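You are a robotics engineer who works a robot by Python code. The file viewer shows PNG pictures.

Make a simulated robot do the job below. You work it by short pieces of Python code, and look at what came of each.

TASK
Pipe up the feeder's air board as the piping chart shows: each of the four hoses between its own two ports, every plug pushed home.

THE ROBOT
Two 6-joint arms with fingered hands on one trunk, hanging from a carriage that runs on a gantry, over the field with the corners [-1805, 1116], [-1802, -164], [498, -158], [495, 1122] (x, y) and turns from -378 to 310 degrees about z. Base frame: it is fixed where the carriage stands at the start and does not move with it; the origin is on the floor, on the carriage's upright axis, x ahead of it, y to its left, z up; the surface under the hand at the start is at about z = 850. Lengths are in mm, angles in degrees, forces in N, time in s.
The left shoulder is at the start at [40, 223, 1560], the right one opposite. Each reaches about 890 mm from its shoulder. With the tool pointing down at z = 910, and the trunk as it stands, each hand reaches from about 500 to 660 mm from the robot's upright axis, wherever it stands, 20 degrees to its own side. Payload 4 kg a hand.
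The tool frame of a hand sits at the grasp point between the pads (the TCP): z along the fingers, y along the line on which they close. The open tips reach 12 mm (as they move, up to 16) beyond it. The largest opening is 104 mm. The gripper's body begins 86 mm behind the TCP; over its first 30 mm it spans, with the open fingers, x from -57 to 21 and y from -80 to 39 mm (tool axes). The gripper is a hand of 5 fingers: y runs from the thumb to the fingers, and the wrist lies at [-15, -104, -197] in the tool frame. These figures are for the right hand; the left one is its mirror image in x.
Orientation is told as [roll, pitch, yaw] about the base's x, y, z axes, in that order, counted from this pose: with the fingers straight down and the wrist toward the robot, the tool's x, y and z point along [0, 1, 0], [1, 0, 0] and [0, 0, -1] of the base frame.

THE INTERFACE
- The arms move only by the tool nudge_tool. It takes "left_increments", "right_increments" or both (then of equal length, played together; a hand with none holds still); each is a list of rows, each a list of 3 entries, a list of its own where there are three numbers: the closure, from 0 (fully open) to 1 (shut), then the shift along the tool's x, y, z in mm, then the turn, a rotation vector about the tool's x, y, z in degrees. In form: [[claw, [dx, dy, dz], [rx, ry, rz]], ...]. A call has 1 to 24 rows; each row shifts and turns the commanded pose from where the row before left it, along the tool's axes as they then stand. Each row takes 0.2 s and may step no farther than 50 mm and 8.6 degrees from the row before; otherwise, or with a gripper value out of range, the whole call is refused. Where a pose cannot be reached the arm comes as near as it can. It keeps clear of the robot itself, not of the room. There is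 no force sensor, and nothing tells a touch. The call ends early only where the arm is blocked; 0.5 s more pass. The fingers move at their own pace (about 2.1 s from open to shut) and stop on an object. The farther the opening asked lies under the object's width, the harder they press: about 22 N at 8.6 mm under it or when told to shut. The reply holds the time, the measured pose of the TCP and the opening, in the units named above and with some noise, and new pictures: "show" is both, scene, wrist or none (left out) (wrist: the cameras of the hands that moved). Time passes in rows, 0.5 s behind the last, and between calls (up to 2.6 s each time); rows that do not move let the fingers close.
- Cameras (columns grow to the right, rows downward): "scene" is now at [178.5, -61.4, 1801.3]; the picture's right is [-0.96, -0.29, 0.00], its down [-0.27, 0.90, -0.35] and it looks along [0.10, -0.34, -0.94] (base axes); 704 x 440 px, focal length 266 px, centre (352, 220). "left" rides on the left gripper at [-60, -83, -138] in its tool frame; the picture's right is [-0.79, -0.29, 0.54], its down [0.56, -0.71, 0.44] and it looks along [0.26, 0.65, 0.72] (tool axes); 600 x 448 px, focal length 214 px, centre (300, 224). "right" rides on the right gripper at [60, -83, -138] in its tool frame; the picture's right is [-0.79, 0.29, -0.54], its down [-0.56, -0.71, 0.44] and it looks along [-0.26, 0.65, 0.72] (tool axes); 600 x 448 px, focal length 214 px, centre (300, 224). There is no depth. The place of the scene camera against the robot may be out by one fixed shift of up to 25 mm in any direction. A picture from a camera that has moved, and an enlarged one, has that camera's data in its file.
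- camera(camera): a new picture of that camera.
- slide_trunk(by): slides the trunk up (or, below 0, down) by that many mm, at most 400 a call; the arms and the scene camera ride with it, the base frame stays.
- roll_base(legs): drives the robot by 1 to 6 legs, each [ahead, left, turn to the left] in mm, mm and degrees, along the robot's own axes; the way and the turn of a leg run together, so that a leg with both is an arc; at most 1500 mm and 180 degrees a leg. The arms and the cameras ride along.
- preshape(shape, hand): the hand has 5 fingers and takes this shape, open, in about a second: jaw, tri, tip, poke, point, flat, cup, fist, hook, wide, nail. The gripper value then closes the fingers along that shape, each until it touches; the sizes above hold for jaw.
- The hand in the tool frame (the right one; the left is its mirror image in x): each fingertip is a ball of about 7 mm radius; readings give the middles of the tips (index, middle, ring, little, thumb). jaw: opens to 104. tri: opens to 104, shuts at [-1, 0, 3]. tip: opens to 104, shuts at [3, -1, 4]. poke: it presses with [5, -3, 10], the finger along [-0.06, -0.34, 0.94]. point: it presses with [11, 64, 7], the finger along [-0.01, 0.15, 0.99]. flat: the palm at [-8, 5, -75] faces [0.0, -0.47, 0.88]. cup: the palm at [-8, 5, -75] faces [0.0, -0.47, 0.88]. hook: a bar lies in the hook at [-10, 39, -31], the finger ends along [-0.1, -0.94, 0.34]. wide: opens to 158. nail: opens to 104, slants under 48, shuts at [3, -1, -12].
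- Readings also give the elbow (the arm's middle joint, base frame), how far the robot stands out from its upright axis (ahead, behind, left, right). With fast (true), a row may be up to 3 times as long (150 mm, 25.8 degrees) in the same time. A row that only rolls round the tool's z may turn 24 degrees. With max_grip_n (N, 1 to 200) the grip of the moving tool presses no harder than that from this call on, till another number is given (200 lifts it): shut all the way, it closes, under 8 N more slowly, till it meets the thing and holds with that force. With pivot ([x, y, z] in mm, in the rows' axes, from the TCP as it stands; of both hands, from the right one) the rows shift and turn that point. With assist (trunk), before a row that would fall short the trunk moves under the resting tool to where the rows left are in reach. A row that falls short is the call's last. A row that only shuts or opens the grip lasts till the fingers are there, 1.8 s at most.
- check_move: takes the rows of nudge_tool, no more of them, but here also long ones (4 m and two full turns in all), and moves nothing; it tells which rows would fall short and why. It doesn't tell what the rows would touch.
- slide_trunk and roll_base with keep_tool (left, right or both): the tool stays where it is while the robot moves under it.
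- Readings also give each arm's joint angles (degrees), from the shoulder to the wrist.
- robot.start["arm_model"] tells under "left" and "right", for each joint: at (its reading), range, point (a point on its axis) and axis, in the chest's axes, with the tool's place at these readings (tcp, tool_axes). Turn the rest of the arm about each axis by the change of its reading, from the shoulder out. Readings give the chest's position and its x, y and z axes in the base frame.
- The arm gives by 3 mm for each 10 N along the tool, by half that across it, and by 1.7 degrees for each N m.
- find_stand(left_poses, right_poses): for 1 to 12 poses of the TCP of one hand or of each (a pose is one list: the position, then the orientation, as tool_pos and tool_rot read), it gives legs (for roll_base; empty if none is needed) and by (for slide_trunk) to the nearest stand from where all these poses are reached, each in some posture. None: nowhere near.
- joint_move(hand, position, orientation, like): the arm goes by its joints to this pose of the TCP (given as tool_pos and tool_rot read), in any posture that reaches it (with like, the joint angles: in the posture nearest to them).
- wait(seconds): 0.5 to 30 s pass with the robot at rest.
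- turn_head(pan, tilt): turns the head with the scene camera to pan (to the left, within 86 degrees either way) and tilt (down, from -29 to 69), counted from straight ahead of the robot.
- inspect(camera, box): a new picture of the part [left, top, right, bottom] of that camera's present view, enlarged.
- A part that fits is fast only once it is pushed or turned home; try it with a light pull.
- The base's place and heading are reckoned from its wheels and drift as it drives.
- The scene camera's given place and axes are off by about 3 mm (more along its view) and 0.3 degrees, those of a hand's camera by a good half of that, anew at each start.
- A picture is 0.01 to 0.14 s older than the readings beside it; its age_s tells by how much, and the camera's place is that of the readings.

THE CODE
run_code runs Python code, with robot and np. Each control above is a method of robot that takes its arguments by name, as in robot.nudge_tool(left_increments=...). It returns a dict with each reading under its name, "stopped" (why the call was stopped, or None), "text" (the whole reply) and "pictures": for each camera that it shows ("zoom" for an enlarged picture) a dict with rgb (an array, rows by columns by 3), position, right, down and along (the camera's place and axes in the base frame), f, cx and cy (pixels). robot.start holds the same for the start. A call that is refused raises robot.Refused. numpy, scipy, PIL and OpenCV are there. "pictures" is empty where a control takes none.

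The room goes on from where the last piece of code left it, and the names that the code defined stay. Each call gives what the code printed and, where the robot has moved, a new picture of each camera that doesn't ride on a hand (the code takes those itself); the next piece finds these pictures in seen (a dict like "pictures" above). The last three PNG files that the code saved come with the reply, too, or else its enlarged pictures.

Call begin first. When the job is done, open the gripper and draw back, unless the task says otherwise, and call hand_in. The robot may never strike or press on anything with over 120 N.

Request:
begin()

```text
The code runs in /workdir/runs/start0.
time: 0.0
left_tool_pos: [592.6, 424.1, 1096.9]
left_tool_rot: [0.0, 0.0, 0.0]
left_opening: 103.4
left_shape: jaw
left_fingertips: [[-10.6, 57.5, 2.7], [10.4, 59.5, 3.9], [31.3, 59.2, -0.7], [55.2, 54.3, -17.2], [0.0, -59.0, 2.7]]
left_joint angles: [21.2, 20.7, 0.0, 78.3, 22.4, -63.3, -4.6]
left_elbow: [186.2, 340.6, 1271.2]
right_tool_pos: [306.0, -411.3, 1096.0]
right_tool_rot: [0.0, 0.1, 0.0]
right_opening: 103.5
right_shape: jaw
right_fingertips: [[11.9, 57.8, 3.1], [-9.9, 58.9, 3.6], [-30.6, 59.2, 0.3], [-54.6, 55.1, -17.9], [0.1, -59.1, 2.4]]
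right_joint angles: [-48.7, 58.0, 0.0, 124.2, 6.1, -36.7, 53.0]
right_elbow: [-76.6, -514.7, 1416.0]
trunk travel left (down, up): [-733.0, 67.0]
robot x, y, heading: [-2.0, 3.0, 0.1]
stands out: [668.0, 152.0, 487.0, 596.0]
chest position: [-1.1, 0.8, 1559.6]
chest axes: [[1.0, 0.0, 0.0], [0.0, 1.0, 0.0], [0.0, 0.0, 1.0]]
head pan, tilt: [-73.3, 69.3]
at 0 s; pictures: scene
```

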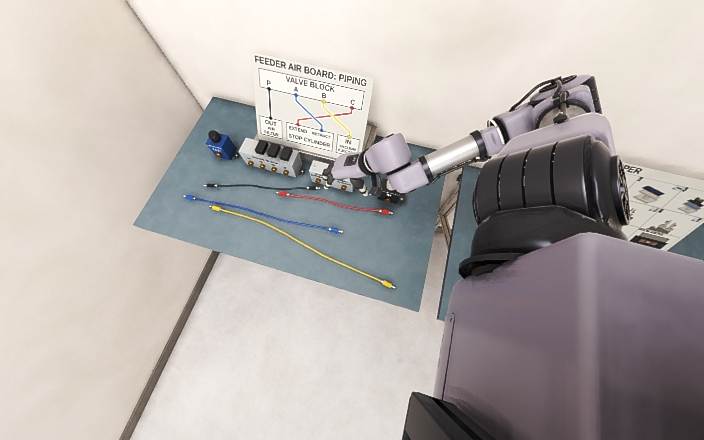

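```python
print(robot.start.keys())
print(robot.start['arm_model'])
p=robot.start['pictures']['scene']
print({k:v for k,v in p.items() if k!='rgb'})
r=robot.inspect(camera='scene',box=[240,45,390,165])
r=robot.inspect(camera='scene',box=[190,115,420,250])
r=robot.inspect(camera='scene',box=[120,80,460,320])
```

```text
dict_keys(['stopped', 'text', 'time', 'left_tool_pos', 'left_tool_rot', 'left_opening', 'left_shape', 'left_fingertips', 'left_joint angles', 'left_elbow', 'right_tool_pos', 'right_tool_rot', 'right_opening', 'right_shape', 'right_fingertips', 'right_joint angles', 'right_elbow', 'trunk travel left (down, up)', 'robot x, y, heading', 'stands out', 'chest position', 'chest axes', 'head pan, tilt', 'pictures', 'arm_model'])
{'left': {'at': [21.2, 20.7, 0.0, 78.25, 22.38, -63.27, -4.62], 'range': [[-66.0, 170.0], [-23.0, 147.0], [0.0, 0.0], [2.0, 144.0], [-164.0, 164.0], [-115.0, 115.0], [-172.0, 172.0]], 'point': [[40.0, 152.4, 0.0], [40.0, 223.0, 0.0], [74.9, 259.5, -90.0], [184.6, 344.6, -289.2], [285.9, 362.2, -299.8], [488.1, 439.7, -265.8], [521.2, 439.7, -309.7]], 'axis': [[0.0, -1.0, 0.0], [0.9323, 0.0, 0.3616], [0.0, 0.0, 0.0], [0.1278, -0.9355, -0.3295], [-0.9817, -0.0719, -0.1765], [0.0643, -0.9967, 0.0485], [-0.6018, 0.0, 0.7987]], 'slides': [False, False, False, False, False, False, False], 'tcp': [592.5, 424.7, -463.0], 'tool_axes': [[0.0, 1.0, -0.0001], [1.0, 0.0, -0.0001], [-0.0001, -0.0001, -1.0]]}, 'right': {'at': [-48.71, 57.96, 0.0, 124.24, 6.13, -36.67, 52.97], 'range': [[-66.0, 170.0], [-23.0, 147.0], [0.0, 0.0], [2.0, 144.0], [-164.0, 164.0], [-115.0, 115.0], [-172.0, 172.0]], 'point': [[40.0, -152.3, 0.0], [40.0, -223.0, 0.0], [-1.2, -310.5, -36.1], [-77.2, -514.7, -143.2], [0.1, -488.8, -206.7], [201.7, -426.3, -265.7], [234.8, -426.2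, -309.7]], 'axis': [[0.0, -1.0, 0.0], [-0.6599, 0.0, 0.7514], [0.0, 0.0, 0.0], [0.6369, -0.5305, 0.5593], [0.7698, 0.477, -0.4241], [0.6377, -0.6024, 0.4801], [0.6016, 0.0003, -0.7988]], 'slides': [False, False, False, False, False, False, False], 'tcp': [306.1, -411.2, -463.0], 'tool_axes': [[0.0, 1.0, 0.0004], [1.0, 0.0, -0.0003], [-0.0003, 0.0004, -1.0]]}}
{'position': array([ 178.5,  -61.4, 1801.3]), 'right': array([-0.9576, -0.288 ,  0.    ]), 'down': array([-0.2694,  0.8955, -0.3542]), 'along': array([ 0.102 , -0.3392, -0.9352]), 'f': 265.6, 'cx': 352.0, 'cy': 220.0, 'age_s': 0.029}
at 0 s; pictures: 002_zoom.png, 003_zoom.png, 004_zoom.png
```

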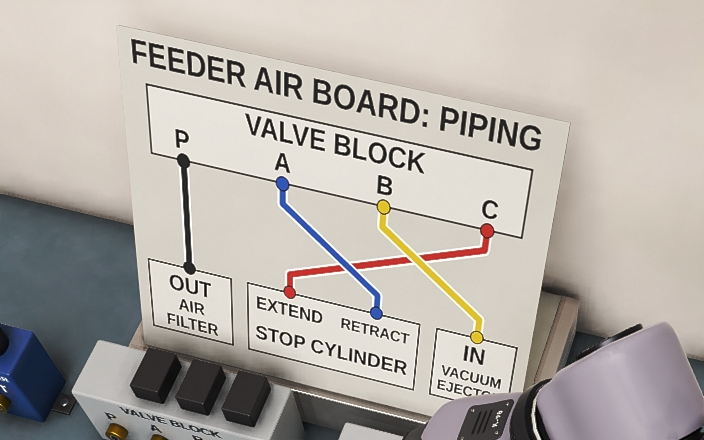

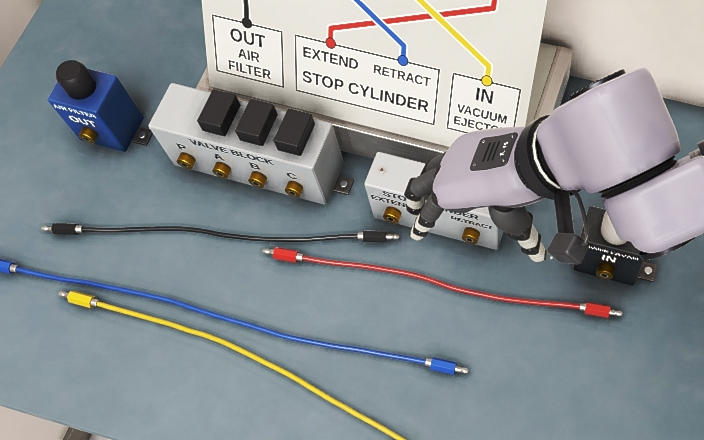

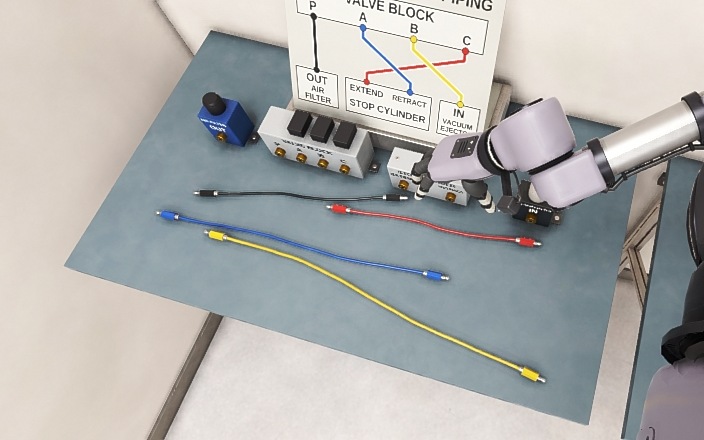

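```python
import numpy as np, cv2
from PIL import Image
from scipy.spatial.transform import Rotation as Rot
np.set_printoptions(precision=2,suppress=True,linewidth=150)
def ray(p,u,v):
    d=np.array(p['along'])+np.array(p['right'])*(u-p['cx'])/p['f']+np.array(p['down'])*(v-p['cy'])/p['f']
    return np.array(p['position'],float),d/np.linalg.norm(d)
def onz(p,u,v,z):
    o,d=ray(p,u,v); return o+d*(z-o[2])/d[2]
def proj(p,X):
    d=np.array(X,float)-p['position']; z=d@p['along']
    return np.array([p['cx']+p['f']*(d@p['right'])/z,p['cy']+p['f']*(d@p['down'])/z])
def tri(obs):
    A=np.zeros((3,3));b=np.zeros(3)
    for p,u,v in obs:
        o,d=ray(p,u,v);M=np.eye(3)-np.outer(d,d);A+=M;b+=M@o
    X=np.linalg.solve(A,b)
    return X,[np.round(proj(p,X)-[u,v],1) for p,u,v in obs]
p0=robot.start['pictures']['scene']
for n,uv in dict(tl=(213,96),bl=(133,225),br=(418,311),tr=(450,160),blk1=(206,185),blk2=(318,188),red1=(280,194),red2=(390,212),blue1=(186,197),blue2=(340,231),yel1=(212,208),yel2=(393,287),filt=(218,159),P=(251,167),C=(286,176),ext=(318,184),ret=(344,191),IN=(388,202)).items():
    print(n,onz(p0,*uv,855))
r=robot.turn_head(pan=0,tilt=50)
Image.fromarray(r['pictures']['scene']['rgb']).save('a.png')
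r=robot.turn_head(pan=-86,tilt=40)
Image.fromarray(r['pictures']['scene']['rgb']).save('b.png')
r=robot.turn_head(pan=80,tilt=45)
```

```text
tl [1074.52 -806.99  855.  ]
bl [1069.19 -146.67  855.  ]
br [ -25.94 -154.5   855.  ]
tr [ -32.27 -778.18  855.  ]
blk1 [ 885.56 -379.73  855.  ]
blk2 [ 451.03 -496.34  855.  ]
red1 [ 586.18 -427.92  855.  ]
red2 [ 150.98 -478.37  855.  ]
blue1 [ 935.76 -309.08  855.  ]
blue2 [ 312.1  -349.41  855.  ]
yel1 [ 815.68 -295.97  855.  ]
yel2 [  73.41 -207.11  855.  ]
filt [ 895.55 -504.23  855.  ]
P [ 747.59 -508.41  855.  ]
C [ 593.7 -510.5  855. ]
ext [ 457.   -513.34  855.  ]
ret [ 347.66 -513.48  855.  ]
IN [ 168.59 -517.24  855.  ]
at 7 s; pictures: scene, a.png, b.png
```

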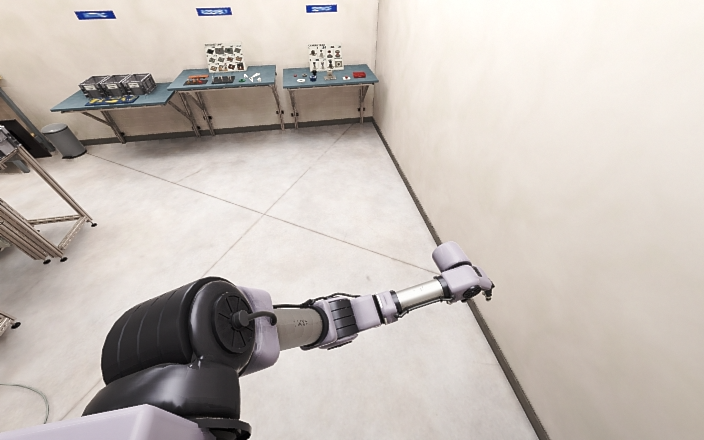

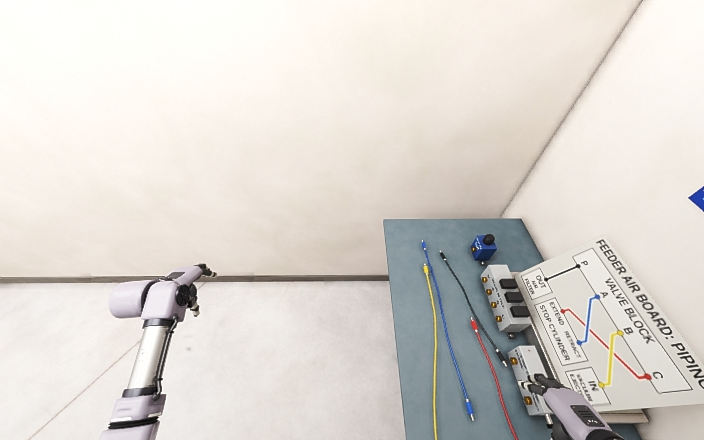

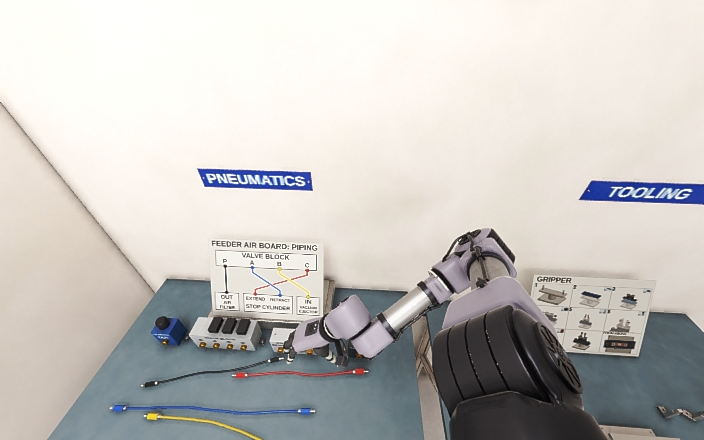

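```python
R0=np.array([[0,1,0],[1,0,0],[0,0,-1.]]).T
def Rm(rpy): return Rot.from_euler('xyz',rpy,degrees=True).as_matrix()@R0
def rpy(R): return Rot.from_matrix(R@R0.T).as_euler('xyz',degrees=True)
S={}
def upd(r):
    for k,v in r.items():
        if k not in('pictures','text'): S[k]=v
    if r.get('stopped'): print('STOPPED:',r['stopped'])
    return r
def st(h=None):
    for hh in ([h] if h else ['left','right']):
        print(hh,S[hh+'_tool_pos'],S[hh+'_tool_rot'],'open',S[hh+'_opening'],'J',S[hh+'_joint angles'],'elb',S[hh+'_elbow'])
    print('base',S['robot x, y, heading'],'chest',S['chest position'],'t',S['time'])
upd(robot.turn_head(pan=0,tilt=60))
r=upd(robot.roll_base(legs=[[0,350,0],[0,0,-90]]))
st()
r=upd(robot.roll_base(legs=[[0,400,0]]))
st()
```

```text
left [428.9, -240.7, 1096.1] [0.1, 0.0, -89.5] open 103.6 J [21.2, 20.7, 0.0, 78.2, 22.3, -63.3, -4.6] elb [344.6, 165.6, 1269.5]
right [-407.7, 38.6, 1095.9] [0.0, 0.0, -89.5] open 103.9 J [-48.7, 57.9, 0.0, 124.2, 6.1, -36.6, 53.0] elb [-517.5, 419.2, 1416.2]
base [-2.2, 349.2, -89.6] chest [0.7, 348.4, 1559.9] t 14.6
left [834.0, -236.5, 1096.5] [0.1, -0.1, -89.5] open 103.6 J [21.2, 20.7, 0.0, 78.2, 22.5, -63.3, -4.6] elb [751.2, 169.0, 1273.0]
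right [-3.8, 40.8, 1097.0] [0.0, 0.0, -89.5] open 103.9 J [-48.7, 57.9, 0.0, 124.3, 6.1, -36.7, 52.9] elb [-110.0, 427.2, 1414.5]
base [404.2, 350.8, -89.6] chest [404.4, 351.4, 1560.2] t 17.0
at 17 s; pictures: scene
```

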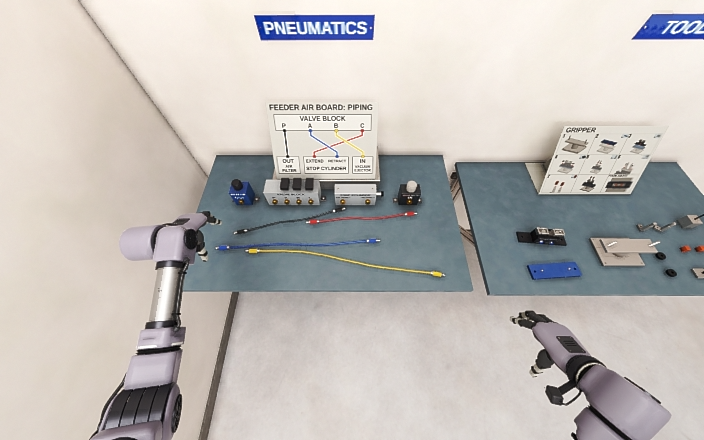

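```python
p1=seen['scene']
print({k:v for k,v in p1.items() if k!='rgb'})
z1=robot.inspect(camera='scene',box=[215,165,332,238])['pictures']['zoom']
z2=robot.inspect(camera='scene',box=[318,165,435,238])['pictures']['zoom']
z3=robot.inspect(camera='scene',box=[205,150,455,306])['pictures']['zoom']
print({k:v for k,v in z1.items() if k!='rgb'})
```

```text
{'position': array([ 406.1,  112.4, 1813. ]), 'right': array([-1.  , -0.01, -0.  ]), 'down': array([-0.01,  0.87, -0.5 ]), 'along': array([ 0.  , -0.5 , -0.87]), 'f': 265.6, 'cx': 352.0, 'cy': 220.0, 'age_s': 0.04}
{'position': array([ 406.1,  112.4, 1813. ]), 'right': array([-1.  , -0.01, -0.  ]), 'down': array([-0.01,  0.87, -0.5 ]), 'along': array([ 0.  , -0.5 , -0.87]), 'f': 1598.1, 'cx': 824.3, 'cy': 331.3, 'age_s': 0.04}
at 17 s; pictures: 013_zoom.png, 014_zoom.png, 015_zoom.png
```

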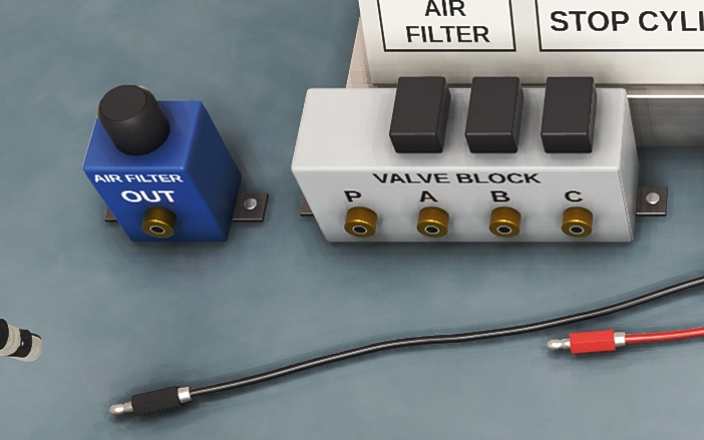

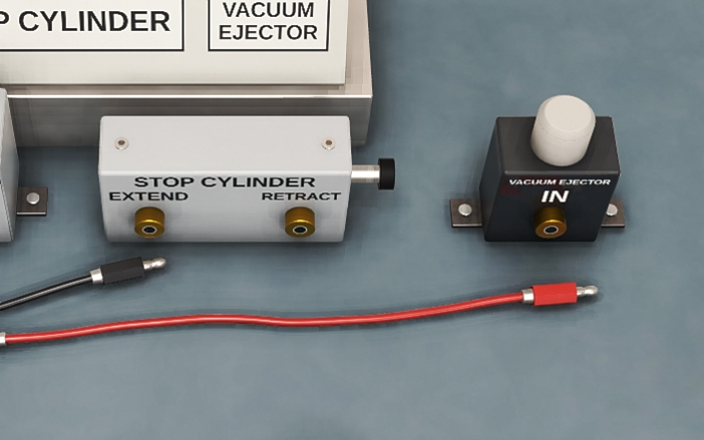

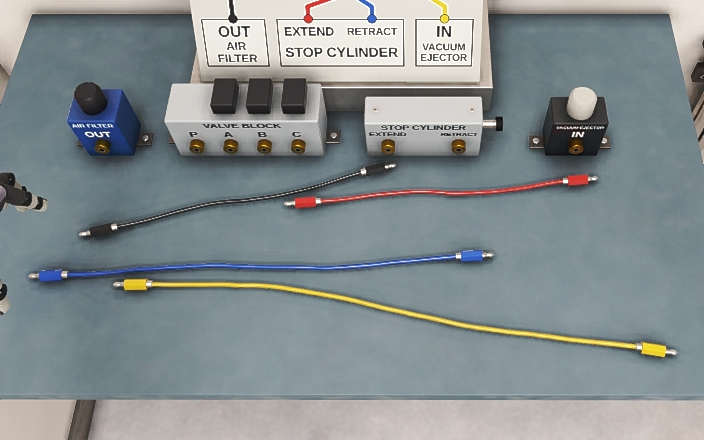

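```python
np.set_printoptions(precision=3,suppress=True,linewidth=150)
G={'left':0.0,'right':0.0}
def nud(h,rows,**kw):
    r=robot.nudge_tool(**{h+'_increments':rows},**kw); upd(r); G[h]=rows[-1][0]; return r
def grip(h,c,n=1,**kw):
    return nud(h,[[c,[0,0,0],[0,0,0]]]*n,**kw)
ims=[]
for sh in ['tri','tip','jaw']:
    upd(robot.preshape(shape=sh,hand='left'))
    print(sh,0,S['left_opening'],S['left_fingertips'])
    for c in [0.6,0.85,1.0]:
        r=grip('left',c,show='wrist')
        print(sh,c,S['left_opening'],S['left_fingertips'])
        if c==0.85: ims.append(r['pictures']['left']['rgb'])
    grip('left',0)
Image.fromarray(np.hstack(ims)).save('a.png')
```

```text
tri 0 103.7 [[-10.6, 57.5, 2.7], [10.4, 59.5, 3.9], [25.7, -8.4, -50.7], [42.2, -9.8, -57.7], [0.0, -59.0, 2.7]]
tri 0.6 40.0 [[-8.9, 27.0, 3.9], [10.2, 27.1, 4.2], [25.8, -7.2, -54.9], [42.3, -10.1, -61.7], [-0.6, -28.3, 3.2]]
tri 0.85 16.9 [[-6.8, 16.1, 3.3], [10.3, 14.7, 3.9], [26.0, -8.0, -54.7], [42.3, -10.1, -61.7], [-0.2, -14.3, 2.4]]
tri 1.0 0.2 [[-6.4, 3.0, 3.4], [9.7, 0.1, 2.7], [26.1, -7.3, -58.3], [41.2, -9.2, -63.7], [-0.1, -3.0, 1.8]]
tip 0 94.1 [[-10.6, 57.4, 2.3], [9.6, -2.7, -45.6], [24.9, -5.8, -55.2], [41.6, -9.0, -62.0], [0.8, -59.9, 2.5]]
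tip 0.6 40.8 [[-7.3, 26.9, 4.6], [9.8, -4.3, -47.4], [24.9, -5.8, -55.2], [41.7, -10.3, -61.8], [0.0, -28.1, 3.1]]
tip 0.85 15.2 [[-6.5, 13.3, 3.6], [10.0, -3.3, -47.2], [24.9, -5.8, -55.2], [43.0, -9.8, -61.3], [-0.1, -16.2, 3.2]]
tip 1.0 0.0 [[-5.5, 3.0, 2.9], [10.1, -3.0, -50.3], [26.4, -7.1, -56.5], [42.3, -10.5, -64.9], [3.0, -0.9, 2.1]]
jaw 0 93.7 [[-10.7, 57.8, 2.9], [10.0, 52.4, 4.4], [30.0, 52.5, 1.8], [53.0, 45.1, -13.7], [-0.8, -60.0, 1.1]]
jaw 0.6 42.1 [[-8.2, 28.3, 4.3], [10.6, 27.6, 4.4], [28.3, 28.8, 1.0], [48.6, 28.3, -12.1], [0.0, -28.8, 3.2]]
jaw 0.85 15.2 [[-7.4, 14.4, 4.6], [9.8, 14.3, 3.9], [26.8, 16.1, 1.2], [46.8, 16.8, -12.4], [-0.2, -13.9, 1.8]]
jaw 1.0 0.0 [[-5.5, 4.8, 4.0], [10.0, 3.5, 3.8], [26.6, 2.5, 1.3], [44.1, 4.2, -12.0], [-0.3, -4.9, 2.6]]
at 41 s; pictures: scene, a.png
```

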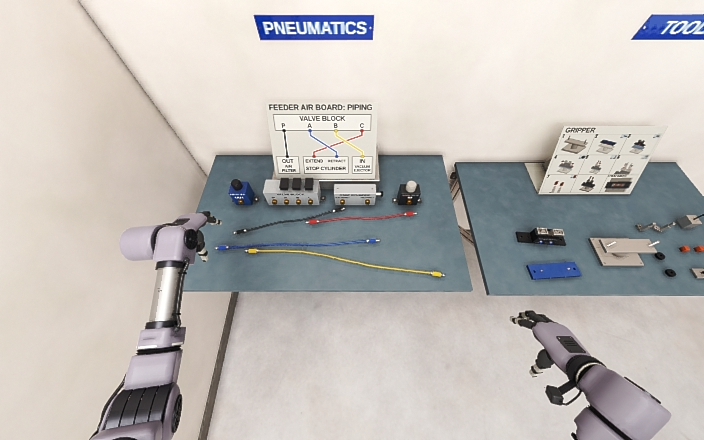

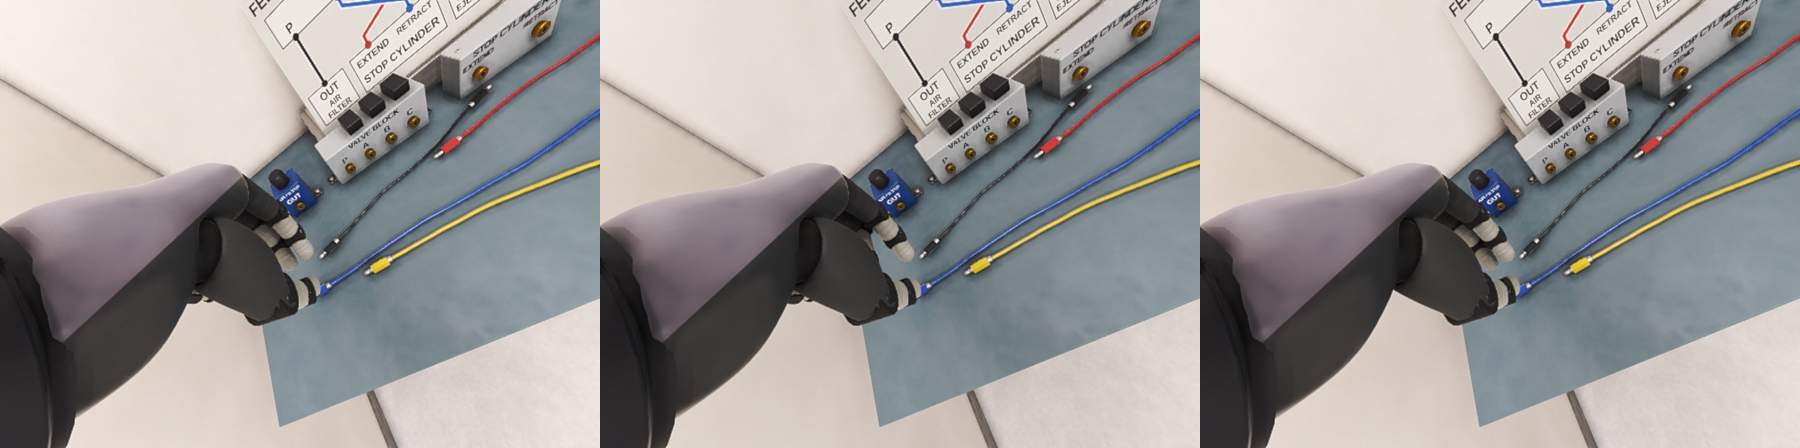

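```python
AM=robot.start['arm_model']
IDX=[0,1,3,4,5,6]
def fk(h,q):
    m=AM[h];R=np.eye(3);t=np.zeros(3);pts=[];axs=[]
    for i in range(7):
        P=np.array(m['point'][i]);a=np.array(m['axis'][i])
        pts.append(R@P+t);axs.append(R@a)
        if i==2: continue
        Ri=Rot.from_rotvec(a/np.linalg.norm(a)*np.radians(q[i]-m['at'][i])).as_matrix()
        t=t+R@(P-Ri@P);R=R@Ri
    return R@np.array(m['tcp'])+t,R@np.array(m['tool_axes']).T,np.array(pts),np.array(axs)
def Rz(a): return Rot.from_euler('z',a,degrees=True).as_matrix()
def ik(h,pos,R,base,q0,it=60):
    # base=(x,y,heading,chestz)
    B=Rz(base[2]);c=np.array([base[0],base[1],base[3]])
    pt=B.T@(np.array(pos)-c);Rt=B.T@R
    q=np.array(q0,float);rg=np.array(AM[h]['range'])
    for k in range(it):
        p,Rr,pts,axs=fk(h,q)
        e=np.r_[pt-p,200*Rot.from_matrix(Rt@Rr.T).as_rotvec()]
        if np.linalg.norm(e)<0.3: break
        J=np.array([np.r_[np.cross(axs[i],p-pts[i]),200*axs[i]] for i in IDX]).T
        dq=np.degrees(np.linalg.solve(J.T@J+100*np.eye(6),J.T@e))
        dq*=min(1,20/np.abs(dq).max())
        q[IDX]+=dq;q=np.clip(q,rg[:,0],rg[:,1])
    return q,np.linalg.norm(e),(B@pts.T).T+c
def margin(h,q):
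    rg=np.array(AM[h]['range']);return np.minimum(q-rg[:,0],rg[:,1]-q)[IDX].min()
def curbase(): return (S['chest position'][0],S['chest position'][1],S['robot x, y, heading'][2],S['chest position'][2])
print(ik('left',S['left_tool_pos'],Rm(S['left_tool_rot']),curbase(),AM['left']['at']))
L0=robot.camera(camera='left')['pictures']['left']
zl=robot.inspect(camera='left',box=[260,80,460,230])['pictures']['zoom']
zl2=robot.inspect(camera='left',box=[410,10,600,160])['pictures']['zoom']
zl3=robot.inspect(camera='left',box=[300,215,410,298])['pictures']['zoom']
print(zl['rgb'].shape)
```

```text
(array([ 21.08 ,  20.743,   0.   ,  78.515,  22.235, -63.282,  -4.437]), np.float64(0.005314207287689213), array([[ 556.576,  312.565, 1559.3  ],
       [ 627.174,  313.058, 1559.3  ],
       [ 663.987,  278.613, 1469.252],
       [ 750.016,  169.953, 1269.881],
       [ 768.209,   68.732, 1259.529],
       [ 846.825, -132.916, 1294.235],
       [ 847.195, -166.095, 1250.396]]))
(448, 600, 3)
at 41 s; pictures: 033_zoom.png, 034_zoom.png, 035_zoom.png
```

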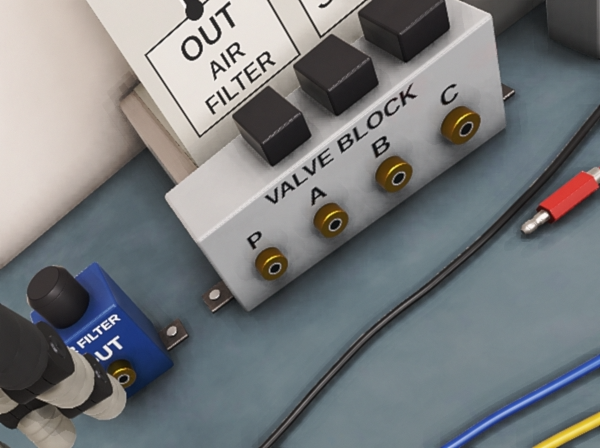

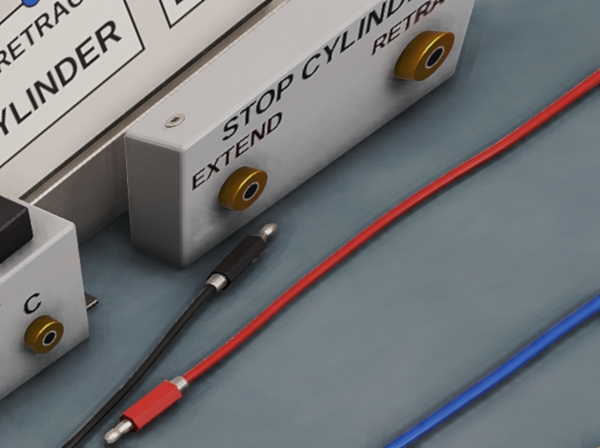

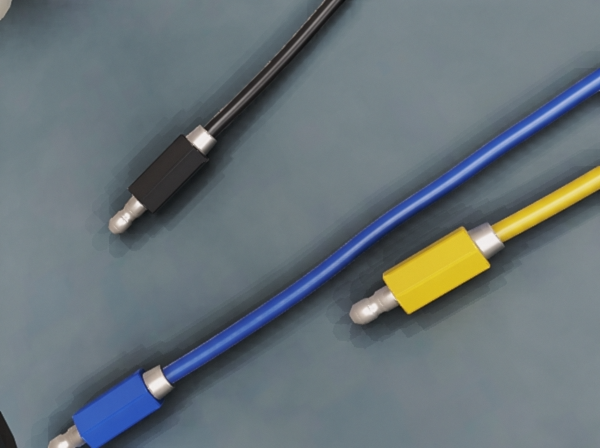

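```python
obs={'P':[(z1,359.5,230),(zl,274,268)],'A':[(z1,432,229),(zl,334.5,223)],'B':[(z1,504.5,229),(zl,398,177)],'C':[(z1,577,229.5),(zl,466,128),(zl2,49,338)],
'OUT':[(z1,157,229),(zl,125,378)],'EXT':[(z2,149.5,229.5),(zl2,250.5,192)],'RET':[(z2,299.5,229),(zl2,435.5,57)],
'blktip':[(z1,109,411),(zl3,113,231)],'redtip':[(z1,547,345),(zl,523,232),(zl2,105,440)],'blktip2':[(z2,165,262),(zl2,274,225)]}
for k,o in obs.items(): print(k,*tri(o))
print(onz(z2,550,229.5,880))
for n,uv in dict(y_tip=(351,318),y_b0=(397,293),y_b1=(476,246),y_c=(498,233),y_s0=(383,276),y_s1=(411,314)).items(): print(n,onz(zl3,*uv,858))
```

```text
P [ 737.839 -507.677  887.455] [array([-3.6, -5.4]), array([5.6, 2.5])]
A [ 686.985 -508.776  887.516] [array([-3. , -5.3]), array([5.4, 2.7])]
B [ 636.503 -510.011  886.313] [array([-2.6, -5.4]), array([5.5, 2.9])]
C [ 586.303 -511.492  886.226] [array([-3. , -7.2]), array([3.5, 2.5]), array([3.7, 1.5])]
OUT [ 874.717 -500.204  895.159] [array([-3.6, -2.8]), array([3.8, 0.6])]
EXT [ 451.125 -511.412  884.911] [array([-1.5, -5. ]), array([5.4, 3. ])]
RET [ 346.213 -511.273  886.284] [array([-1.1, -4.5]), array([5.5, 2.8])]
blktip [ 894.225 -380.293  856.021] [array([-2.1, -4.5]), array([7.1, 5.1])]
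redtip [ 603.834 -435.955  855.337] [array([-1.6, -7. ]), array([2.7, 2. ]), array([3.9, 3. ])]
blktip2 [ 440.701 -503.245  856.185] [array([-1.3, -5.2]), array([5.6, 3.3])]
[ 169.618 -512.401  880.   ]
y_tip [ 830.473 -306.289  858.   ]
y_b0 [ 813.235 -306.032  858.   ]
y_b1 [ 783.886 -306.765  858.   ]
y_c [ 775.927 -306.939  858.   ]
y_s0 [ 814.351 -313.375  858.   ]
y_s1 [ 812.802 -297.74   858.   ]
at 41 s; pictures: none, as the robot has not moved
```

```python
import itertools,time
def RT(h,heading,roll=0,pitch=0):
    # tool rotation with the index side toward 'heading'; roll about that direction; pitch about closing line
    psi=heading+90 if h=='left' else heading-90
    R=Rm([0,0,psi]);d=np.array([np.cos(np.radians(heading)),np.sin(np.radians(heading)),0])
    n=np.cross([0,0,1],d)
    return Rot.from_rotvec(d*np.radians(roll)).as_matrix()@Rot.from_rotvec(n*np.radians(pitch)).as_matrix()@R
def chain(h,poses,base,q0=None):
    q=np.array(q0 if q0 is not None else [20,30,0,80,0,-50,0],float);out=[]
    for pos,R in poses:
        q,e,pts=ik(h,pos,R,base,q,it=40)
        if e>1: return None
        out.append((q.copy(),margin(h,q),pts))
    return out
t=time.time()
for name,pick,hd,port in [('blkL',[862,-394,858],23,[878,-490,885]),('redL',[572,-438,858],0,[586,-490,885]),('blueL',[920,-311,858],5,[687,-490,885]),('yelL',[798,-306,858],0,[637,-490,885])]:
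  res=[]
  for by,bh,cz in itertools.product([-50,50,150],[-100,-80,-60,-40,-20],[1350,1450,1550]):
    base=(490,by,bh,cz)
    ps=[(np.array(pick)+(np.array(port)-pick)*s,RT('right',hd+(-90-hd)*s)) for s in (0,.5,1)]
    o=chain('right',ps,base)
    if o: res.append((min(x[1] for x in o),base,o[0][0].round(),o[-1][0].round()))
  res.sort(key=lambda x:-x[0]);print(name,len(res))
  for x in res[:6]: print('  ',round(x[0]),*x[1:])
print(time.time()-t)
```

```text
blkL 0
redL 9
   20 (490, 150, -40, 1450) [ -2.   7.   0.  81. -25. -58.  61.] [ 39.   6.   0.  28. -20. -95. 138.]
   19 (490, 50, -40, 1550) [ -7.  -2.   0.  66. -46. -42.  80.] [ 32.  -1.   0.  21. -23. -84. 150.]
   17 (490, 50, -20, 1550) [-23.   9.   0.  76. -37. -49.  98.] [  6.  15.   0.  57.  -0. -98. 154.]
   11 (490, -50, -20, 1550) [-28.  -3.   0.  80. -51. -50. 102.] [  -3.    6.    0.   72.   -7. -104.  159.]
   10 (490, -50, -40, 1550) [-17. -11.   0.  72. -60. -42.  87.] [ 14.  -9.   0.  50. -29. -96. 150.]
   6 (490, 150, -20, 1450) [-25.  27.   0.  93. -14. -61.  90.] [  10.   28.    0.   64.    8. -109.  147.]
blueL 1
   14 (490, 150, -20, 1450) [ 24.  -7.   0.  46. -47. -62.  87.] [  32.   19.    0.   35.   -4. -101.  145.]
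yelL 3
   10 (490, 50, -20, 1550) [  4. -13.   0.  50. -60. -57. 106.] [ 16.  12.   0.  45.  -4. -95. 154.]
   9 (490, 150, -20, 1450) [  3.  -5.   0.  75. -43. -70.  82.] [  21.   23.    0.   52.    2. -106.  145.]
   1 (490, -50, -20, 1550) [  1. -22.   0.  47. -72. -60. 114.] [   5.    3.    0.   63.  -10. -103.  159.]
11.718271255493164
at 41 s; pictures: none, as the robot has not moved
```

```python
t=time.time()
jobs=[('blkL',[862,-394,858],23,[878,-490,885]),('redL',[572,-438,858],0,[586,-490,885]),('blueL',[920,-311,858],5,[687,-490,885]),('yelL',[798,-306,858],0,[637,-490,885]),
('blkR',[472,-490,858],-160,[738,-490,885]),('redR',[165,-478,858],-175,[451,-490,885]),('blueR',[322,-350,858],-178,[346,-490,885]),('yelR',[85,-207,858],-187,[170,-490,885])]
for name,pick,hd,port in jobs:
  res=[]
  for bx,by,bh,cz in itertools.product([490,250] if name[-1]=='L' else [490,250,0],[-50,50,150],[-110,-85,-60,-35],[1400,1500]):
    base=(bx,by,bh,cz)
    ps=[(np.array(pick)+(np.array(port)-pick)*s,RT('left',hd+(-90-hd)*s)) for s in (1,.66,.33,0)]
    o=chain('left',ps,base,[20,30,0,80,0,-60,-80])
    if o: res.append((min(x[1] for x in o),base,o[-1][0].round(),o[0][0].round(),max(x[2][:,0].max() for x in o).round()))
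  res.sort(key=lambda x:-x[0]);print(name,len(res))
  for x in res[:6]: print('  ',round(x[0]),*x[1:])
print(time.time()-t)
```

```text
blkL 0
redL 0
blueL 2
   7 (250, -50, -85, 1400) [ 34.  34.   0.  25.  11. -99. 150.] [ 13.   3.   0.  78. -34. -87.  85.] 914.0
   0 (250, -50, -110, 1400) [-31.  63.   0.  58.  78. -86. 170.] [-20.  36.   0. 102.   2. -97. 118.] 914.0
yelL 4
   12 (250, -50, -85, 1500) [ 18.  21.   0.  42.   9. -98. 160.] [ 14.  -3.   0.  57. -42. -73.  99.] 783.0
   9 (250, 150, -110, 1400) [  24.   42.    0.   32.   30. -104.  163.] [ 26.  22.   0.  52. -17. -86. 101.] 783.0
   7 (250, 50, -110, 1500) [  8.  38.   0.  34.  37. -91. 165.] [  9.  19.   0.  59. -17. -79. 110.] 783.0
   4 (250, 50, -85, 1400) [  33.   20.    0.   41.    4. -111.  158.] [ 30.  -4.   0.  51. -41. -82.  93.] 783.0
blkR 14
   35 (250, 150, -110, 1400) [ 10.  12.   0.  76. -14. -59.  45.] [ 27.  31.   0.  42. -10. -76.  97.] 667.0
   31 (250, 50, -110, 1500) [ -3.   8.   0.  73. -24. -44.  56.] [  9.  28.   0.  51.  -9. -70. 107.] 667.0
   27 (250, -50, -110, 1500) [-19.   4.   0.  87. -30. -44.  60.] [-14.  31.   0.  76.  -4. -76. 115.] 667.0
   26 (250, 50, -110, 1400) [ -6.  10.   0.  96. -17. -63.  48.] [ -0.  37.   0.  77.   2. -89. 106.] 667.0
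   25 (250, -50, -110, 1400) [-22.   5.   0. 110. -22. -61.  50.] [-25.  46.   0.  99.  11. -90. 122.] 703.0
   14 (0, -50, -110, 1400) [-49.  56.   0.  95.  -7. -31.  95.] [-22.  60.   0.  56.  31. -54. 102.] 667.0
redR 9
   31 (0, 150, -110, 1400) [  9.   8.   0.  80.  -9. -56.  29.] [ 26.  28.   0.  47. -12. -81.  99.] 380.0
   26 (0, 50, -110, 1500) [ -4.   3.   0.  76. -19. -40.  37.] [  8.  25.   0.  55. -11. -74. 108.] 380.0
   22 (0, 50, -110, 1400) [ -7.   4.   0.  99. -14. -59.  30.] [  1.  33.   0.  80.  -3. -93. 106.] 380.0
   22 (0, -50, -110, 1500) [-19.  -1.   0.  89. -26. -38.  40.] [-13.  27.   0.  79.  -8. -80. 115.] 380.0
   19 (0, -50, -110, 1400) [-22.  -3.   0. 112. -20. -56.  29.] [-21.  39.   0. 101.   4. -96. 119.] 423.0
   5 (250, 150, -110, 1400) [ 26. -18.   0.  50. -44. -50.  49.] [ 33.   3.   0.  48. -32. -93. 110.] 446.0
blueR 14
   33 (0, 50, -110, 1500) [-32.  22.   0.  91.  -9. -27.  45.] [ 10.  15.   0.  60. -21. -82. 111.] 364.0
   26 (0, 150, -110, 1400) [-24.  34.   0. 103.   7. -46.  42.] [ 27.  18.   0.  53. -21. -89. 103.] 407.0
   20 (0, -50, -110, 1500) [-46.  19.   0.  93. -30. -19.  66.] [ -8.  13.   0.  81. -21. -87. 114.] 373.0
   16 (0, -50, -85, 1500) [-23.   5.   0.  97.   7. -37.  -4.] [ 13.  -7.   0.  58. -46. -74. 101.] 334.0
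   15 (0, 50, -110, 1400) [-43.  34.   0. 112.  -6. -40.  56.] [   6.   19.    0.   83.  -17. -100.  105.] 437.0
   15 (0, 50, -85, 1400) [-10.   4.   0. 105.   5. -59.  -2.] [ 30.  -8.   0.  52. -44. -83.  95.] 334.0
yelR 3
   2 (0, 50, -110, 1500) [-40. -21.   0.  96. -37. -21.  25.] [ 18.  -3.   0.  51. -37. -87. 119.] 196.0
   1 (0, -50, -110, 1500) [-53. -18.   0.  91. -93.  -8.  85.] [  1.  -8.   0.  73. -43. -90. 117.] 196.0
   0 (0, 150, -110, 1400) [-30. -23.   0. 116. -22. -48.   4.] [ 35.   0.   0.  45. -34. -93. 112.] 196.0
24.717484951019287
at 41 s; pictures: none, as the robot has not moved
```

```python
def P(h): return np.array(S[h+'_tool_pos'],float)
def RR(h): return Rm(S[h+'_tool_rot'])
def mkrows(p,R,way,g,step=40,ang=7.5):
    rows=[]
    for (p1,R1) in way:
        p1=np.array(p1,float)
        rv=Rot.from_matrix(R.T@R1).as_rotvec();n=int(max(1,np.ceil(np.linalg.norm(p1-p)/step),np.ceil(np.degrees(np.linalg.norm(rv))/ang)))
        dR=Rot.from_rotvec(rv/n).as_matrix();dp=(p1-p)/n
        for i in range(n):
            rows.append([g,[float(x) for x in R.T@dp],[float(x) for x in np.degrees(rv/n)]]);R=R@dR
        p=p1
    return rows
def go(h,pos=None,R=None,g=None,step=40,ang=7.5,way=None,check=True,**kw):
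    g=G[h] if g is None else g
    if way is None: way=[(P(h) if pos is None else pos,RR(h) if R is None else R)]
    rows=mkrows(P(h),RR(h),way,g,step,ang)
    if check:
        # offline check
        q=S[h+'_joint angles'];p=P(h);Rc=RR(h);mm=99
        for rw in rows:
            p=p+Rc@np.array(rw[1]);Rc=Rc@Rot.from_rotvec(np.radians(rw[2])).as_matrix()
            q,e,_=ik(h,p,Rc,curbase(),q,it=25);mm=min(mm,margin(h,q))
            if e>2: raise Exception('offline IK fails at %s %s q=%s e=%.1f'%(p,rpy(Rc),q,e))
    for i in range(0,len(rows),24):
        r=nud(h,rows[i:i+24],**kw)
        if r.get('stopped'): raise Exception(r['text'])
    err=P(h)-np.array(way[-1][0]);ea=np.degrees(np.linalg.norm(Rot.from_matrix(RR(h)@way[-1][1].T).as_rotvec()))
    print(h,'at',P(h),S[h+'_tool_rot'],'err',err.round(1),round(ea,1),'open',S[h+'_opening'],'J',S[h+'_joint angles'])
    return r
def cam(c): return robot.camera(camera=c)['pictures'][c]
def zoom(c,box): return robot.inspect(camera=c,box=[int(round(b)) for b in box])['pictures']['zoom']
def save(p,n='a.png'): Image.fromarray(p['rgb'] if isinstance(p,dict) else p).save(n)
upd(robot.preshape(shape='tri',hand='left'));upd(robot.preshape(shape='tri',hand='right'))
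for h,pos,R in [('left',[640,-200,1100],Rm([0,0,-90])),('right',[330,-200,1080],Rm([0,-45,-45]))]:
    print(ik(h,pos,R,curbase(),S[h+'_joint angles'])[:2])
```

```text
(array([ 12.855,  -6.19 ,   0.   ,  94.884,  -5.732, -70.719,  -0.965]), np.float64(0.2206551357179389))
(array([  4.288,  -0.074,   0.   ,  89.028,  75.427, -45.897, -77.434]), np.float64(0.051208737051554834))
at 43 s; pictures: scene
```

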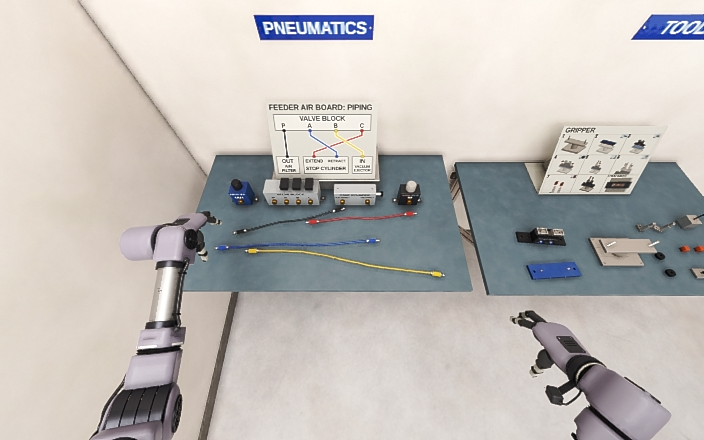

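```python
go('left',[660,-170,1130],Rm([0,0,-90]),g=0.75)
go('right',way=[([200,-150,1110],Rm([0,-15,-70])),([400,-260,1110],Rm([0,-35,-35]))],g=0.75)
pr=cam('right');save(pr)
c=proj(pr,P('left')+[0,0,60]);print(c,pr['position'])
zz=zoom('right',[c[0]-100,c[1]-75,c[0]+100,c[1]+75])
im=zz['rgb'].copy()
Rl=RR('left')
for y in range(-100,101,20):
    for z in range(-160,21,20):
        u=proj(zz,P('left')+Rl@[-8,y,z]);cv2.circle(im,(int(u[0]),int(u[1])),2,(255,0,0) if y and z else (0,160,0),-1)
save(im,'b.png');print(S['left_fingertips'])
```

```text
left at [ 660.3 -169.3 1131. ] [-0.3, 0.1, -89.8] err [0.3 0.7 1. ] 0.4 open 34.2 J [9.5, -3.4, 0.0, 105.4, -2.7, -78.0, -1.1]
right at [ 399.4 -260.5 1112.2] [-0.3, -35.1, -34.7] err [-0.6 -0.5  2.2] 0.3 open 26.0 J [21.1, -9.3, 0.0, 76.9, 54.1, -57.9, -68.0]
[176.351  46.615] [ 313.8 -126.  1175.6]
Traceback (most recent call last):
  File "code11", line 6, in <module>
    zz=zoom('right',[c[0]-100,c[1]-75,c[0]+100,c[1]+75])
  File "code10", line 32, in zoom
    def zoom(c,box): return robot.inspect(camera=c,box=[int(round(b)) for b in box])['pictures']['zoom']
                            ~~~~~~~~~~~~~^^^^^^^^^^^^^^^^^^^^^^^^^^^^^^^^^^^^^^^^^^^
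Refused: -28 is not a number from 0 to 448
at 48 s; pictures: scene, a.png
```

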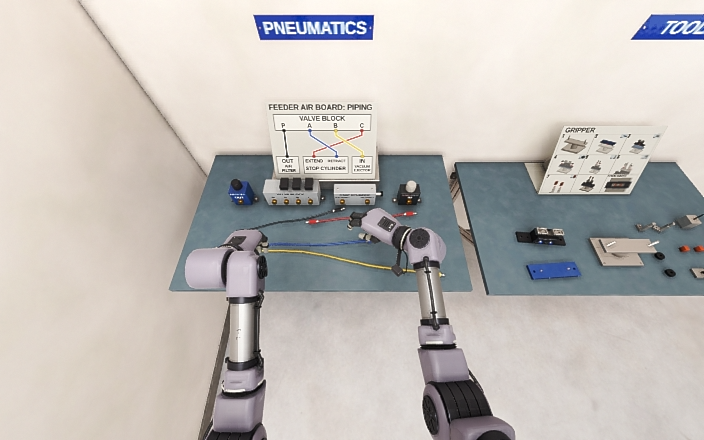

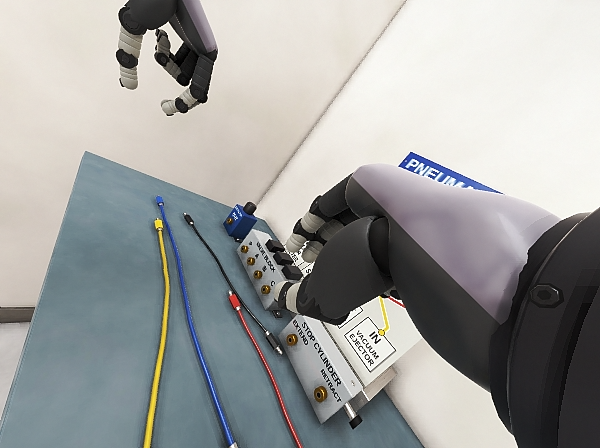

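```python
def zoomat(c,p,X,w):
    W,H=(704,440) if c=='scene' else (600,448)
    u=proj(p,X) if len(X)==3 else np.array(X,float);hh=w*H/W
    l=np.clip(u[0]-w/2,0,W-w);t=np.clip(u[1]-hh/2,0,H-hh)
    return zoom(c,[l,t,l+w,t+hh])
def rect(p,O,ex,ey,xr,yr,s=4,grid=10):
    # orthographic resample of picture p on the plane O+a*ex+b*ey
    a=np.arange(xr[0],xr[1],1/s);b=np.arange(yr[0],yr[1],1/s);A,B=np.meshgrid(a,b)
    X=np.array(O,float)+A[...,None]*np.array(ex,float)+B[...,None]*np.array(ey,float)-p['position']
    z=X@p['along'];u=p['cx']+p['f']*(X@p['right'])/z-0.5;v=p['cy']+p['f']*(X@p['down'])/z-0.5
    im=cv2.remap(np.ascontiguousarray(p['rgb']),u.astype(np.float32),v.astype(np.float32),cv2.INTER_CUBIC)
    if grid:
        ov=im.copy()
        for x in np.arange(np.ceil(xr[0]/grid)*grid,xr[1],grid):
            i=int(round((x-xr[0])*s));cv2.line(ov,(i,0),(i,im.shape[0]),(0,255,0) if x==0 else (255,255,255),1)
        for y in np.arange(np.ceil(yr[0]/grid)*grid,yr[1],grid):
            i=int(round((y-yr[0])*s));cv2.line(ov,(0,i),(im.shape[1],i),(0,255,0) if y==0 else (255,255,255),1)
        im=cv2.addWeighted(ov,0.35,im,0.65,0)
    return im
go('left',[660,-170,1060],Rm([0,0,-90]),g=0.8)
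grip('left',0.8)
pr=cam('right')
zz=zoomat('right',pr,P('left')+[0,0,60],200)
Rl=RR('left')
save(rect(zz,P('left')+Rl@[-8,0,0],Rl[:,1],Rl[:,2],(-120,100),(-160,30),s=4,grid=20),'b.png');print(S['left_fingertips'],S['left_opening'])
```

```text
left at [ 662.3 -170.3 1058.9] [0.2, -0.2, -89.8] err [ 2.3 -0.3 -1.1] 0.3 open 20.1 J [6.8, -2.7, 0.0, 95.3, -2.4, -65.0, -0.8]
[[-6.3, 18.7, 4.2], [10.2, 17.3, 3.8], [25.8, -6.7, -55.9], [42.2, -8.9, -62.1], [0.5, -16.9, 3.2]] 18.8
at 49 s; pictures: scene, b.png
```

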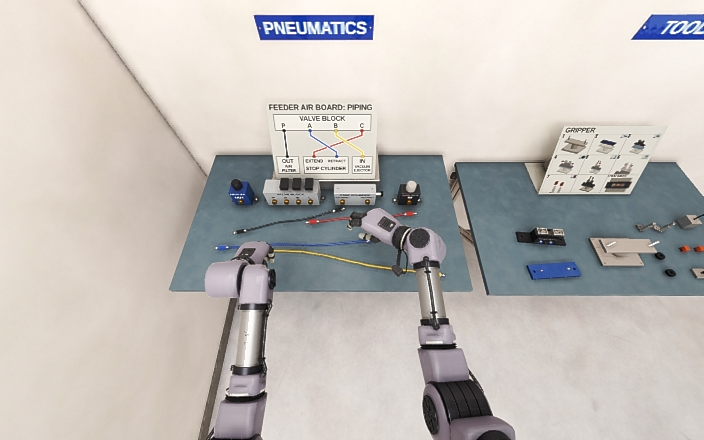

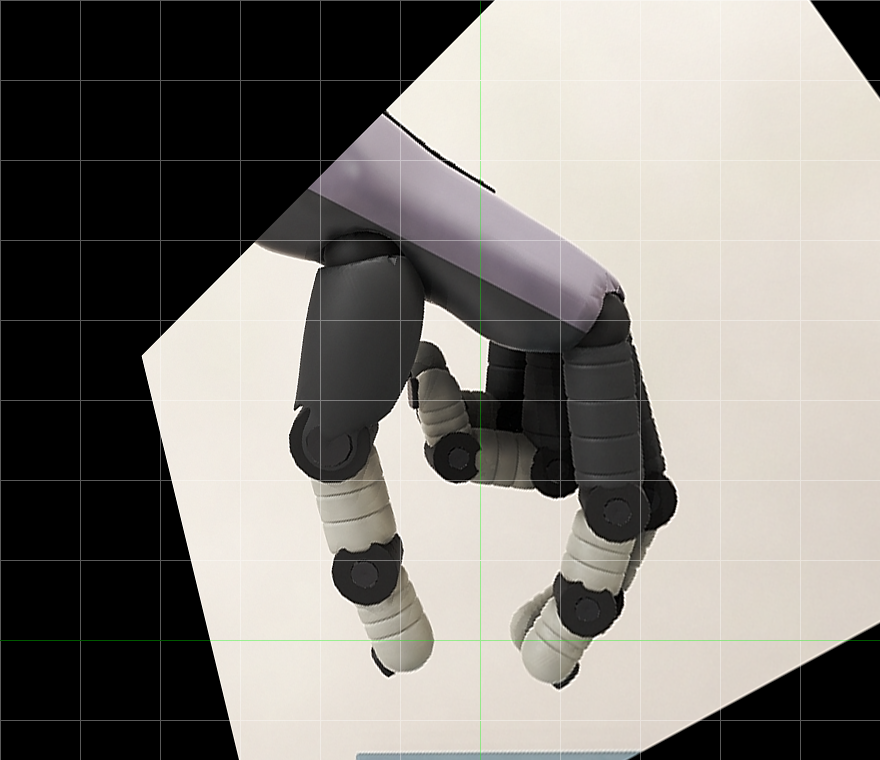

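```python
def seg(a,b,n=3,r0=0,r1=0):
    return [(np.array(a[:3])+(np.array(b[:3])-np.array(a[:3]))*s,Rm([0,0,a[3]+(b[3]-a[3])*s])) for s in np.linspace(0,1,n)]
A1=[862,-394,862,-67];A2=[830,-330,862,-160];A3=[830,-330,862,20];A4=[878,-490,885,0];B1=[620,-420,862,-100];B2=[738,-490,885,0]
ps=seg(A1,A2)+seg(A2,A3,5)[1:]+seg(A3,A4,2)[1:]+seg(A4,B1)[1:]+seg(B1,B2)[1:]
res=[]
for base in itertools.product([400,490],[50,120,200],[-110,-95,-80],[1330,1400,1470]):
    o=chain('left',ps,base,[20,20,0,80,0,-60,0])
    if o: res.append((min(x[1] for x in o),base,[round(x[1]) for x in o],max(x[2][:,0].max() for x in o).round(),min(x[2][3,2] for x in o).round()))
res.sort(key=lambda x:-x[0])
for x in res[:12]: print(x)
pl=cam('left');save(pl)
# wall
print([onz(p1,*uv,0) for uv in [(239,293),(222,400)]],[onz(p1,*uv,850) for uv in [(170,291),(216,155),(472,291),(444,155)]])
```

```text
(np.float64(22.137594435296876), (400, 120, -110, 1470), [47, 41, 52, 34, 35, 47, 22, 30, 44, 38, 36, 35], np.float64(933.0), np.float64(1136.0))
(np.float64(20.768320146979196), (400, 50, -95, 1470), [48, 52, 47, 45, 44, 37, 24, 37, 30, 23, 21, 24], np.float64(933.0), np.float64(1125.0))
(np.float64(19.818283142906793), (400, 50, -110, 1470), [33, 25, 34, 20, 23, 34, 21, 37, 45, 37, 35, 27], np.float64(933.0), np.float64(1133.0))
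(np.float64(16.507944885227957), (490, 120, -110, 1470), [50, 42, 48, 37, 40, 38, 17, 39, 33, 26, 25, 29], np.float64(933.0), np.float64(1125.0))
(np.float64(15.407228906903285), (400, 120, -95, 1400), [50, 56, 39, 49, 46, 39, 15, 28, 30, 24, 21, 24], np.float64(933.0), np.float64(1061.0))
(np.float64(14.838085128409034), (490, 50, -110, 1470), [38, 29, 33, 25, 29, 36, 15, 30, 32, 22, 22, 24], np.float64(966.0), np.float64(1125.0))
(np.float64(11.970285264963948), (400, 50, -95, 1400), [48, 44, 50, 36, 37, 39, 12, 31, 31, 23, 20, 24], np.float64(933.0), np.float64(1055.0))
(np.float64(10.514070190052804), (490, 120, -95, 1400), [38, 47, 39, 41, 35, 25, 13, 29, 19, 11, 11, 16], np.float64(933.0), np.float64(1055.0))
(np.float64(9.842593330476879), (490, 50, -95, 1470), [37, 49, 47, 45, 33, 24, 21, 29, 18, 10, 10, 15], np.float64(933.0), np.float64(1127.0))
(np.float64(9.086303884255969), (490, 200, -110, 1400), [55, 51, 54, 45, 46, 32, 9, 20, 36, 29, 28, 23], np.float64(937.0), np.float64(1067.0))
(np.float64(6.726945182809519), (490, 50, -95, 1400), [40, 36, 41, 32, 33, 24, 10, 26, 17, 7, 7, 14], np.float64(933.0), np.float64(1056.0))
(np.float64(5.831438541477045), (400, 50, -80, 1400), [35, 48, 25, 47, 35, 24, 20, 23, 15, 7, 6, 10], np.float64(933.0), np.float64(1056.0))
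[array([1180.557, -358.473,    0.   ]), array([1143.399,  245.785,    0.   ])] [array([1069.676, -143.118,  850.   ]), array([1078.398, -808.15 ,  850.   ]), array([ -26.345, -151.072,  850.   ]), array([ -35.244, -815.539,  850.   ])]
at 49 s; pictures: a.png
```

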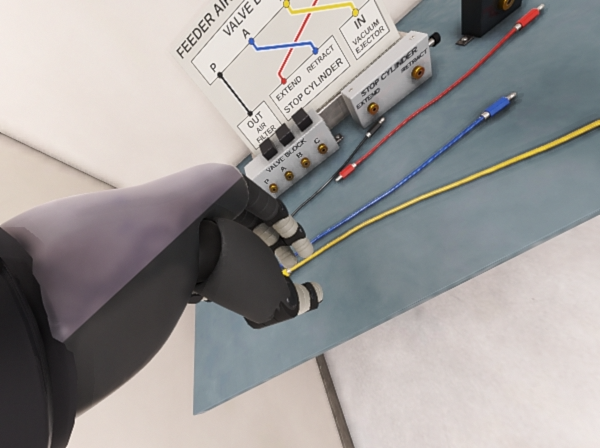

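```python
def drive(x,y,hd,**kw):
    bx,by,bh=S['robot x, y, heading'];dth=hd-bh
    d=Rz(bh).T@np.array([x-bx,y-by,0])
    legs=[]
    if np.linalg.norm(d)>5: legs.append([float(d[0]),float(d[1]),0])
    if abs(dth)>1: legs.append([0,0,float(dth)])
    r=upd(robot.roll_base(legs=legs,**kw));st();return r
go('right',[150,-100,1160],Rm([0,0,-70]))
go('left',[780,-130,1160],Rm([0,0,-70]))
drive(400,120,-108)
upd(robot.slide_trunk(by=-90));st()
upd(robot.turn_head(pan=35,tilt=62))
```

```text
right at [ 149.6 -101.4 1159.3] [0.0, 0.0, -70.0] err [-0.4 -1.4 -0.7] 0.0 open 26.0 J [0.6, 6.5, 0.0, 123.5, 16.9, -87.9, -12.4]
left at [ 779.1 -132.5 1159.2] [-0.2, 0.0, -69.8] err [-0.9 -2.5 -0.8] 0.3 open 18.8 J [4.2, 15.4, 0.0, 112.9, 1.6, -82.4, 23.7]
left [602.4, -456.3, 1159.6] [0.0, -0.2, -88.5] open 18.8 J [4.3, 15.2, 0.0, 112.8, 1.5, -82.4, 23.4] elb [665.8, -66.4, 1234.6]
right [15.9, -226.2, 1160.6] [-0.1, 0.2, -88.6] open 26.0 J [0.7, 6.5, 0.0, 123.6, 16.8, -88.1, -12.6] elb [126.7, 135.6, 1218.8]
base [396.9, 119.3, -108.0] chest [400.2, 122.1, 1561.0] t 55.5
left [602.7, -456.0, 1069.7] [0.0, -0.2, -88.5] open 18.8 J [4.3, 15.3, 0.0, 112.9, 1.5, -82.4, 23.5] elb [666.1, -63.4, 1142.6]
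right [14.5, -225.0, 1070.7] [-0.2, 0.2, -88.7] open 26.0 J [0.6, 6.5, 0.0, 123.6, 16.8, -88.1, -12.6] elb [129.1, 134.7, 1127.7]
base [396.9, 119.3, -108.1] chest [399.5, 121.9, 1470.8] t 57.2
at 59 s; pictures: scene
```

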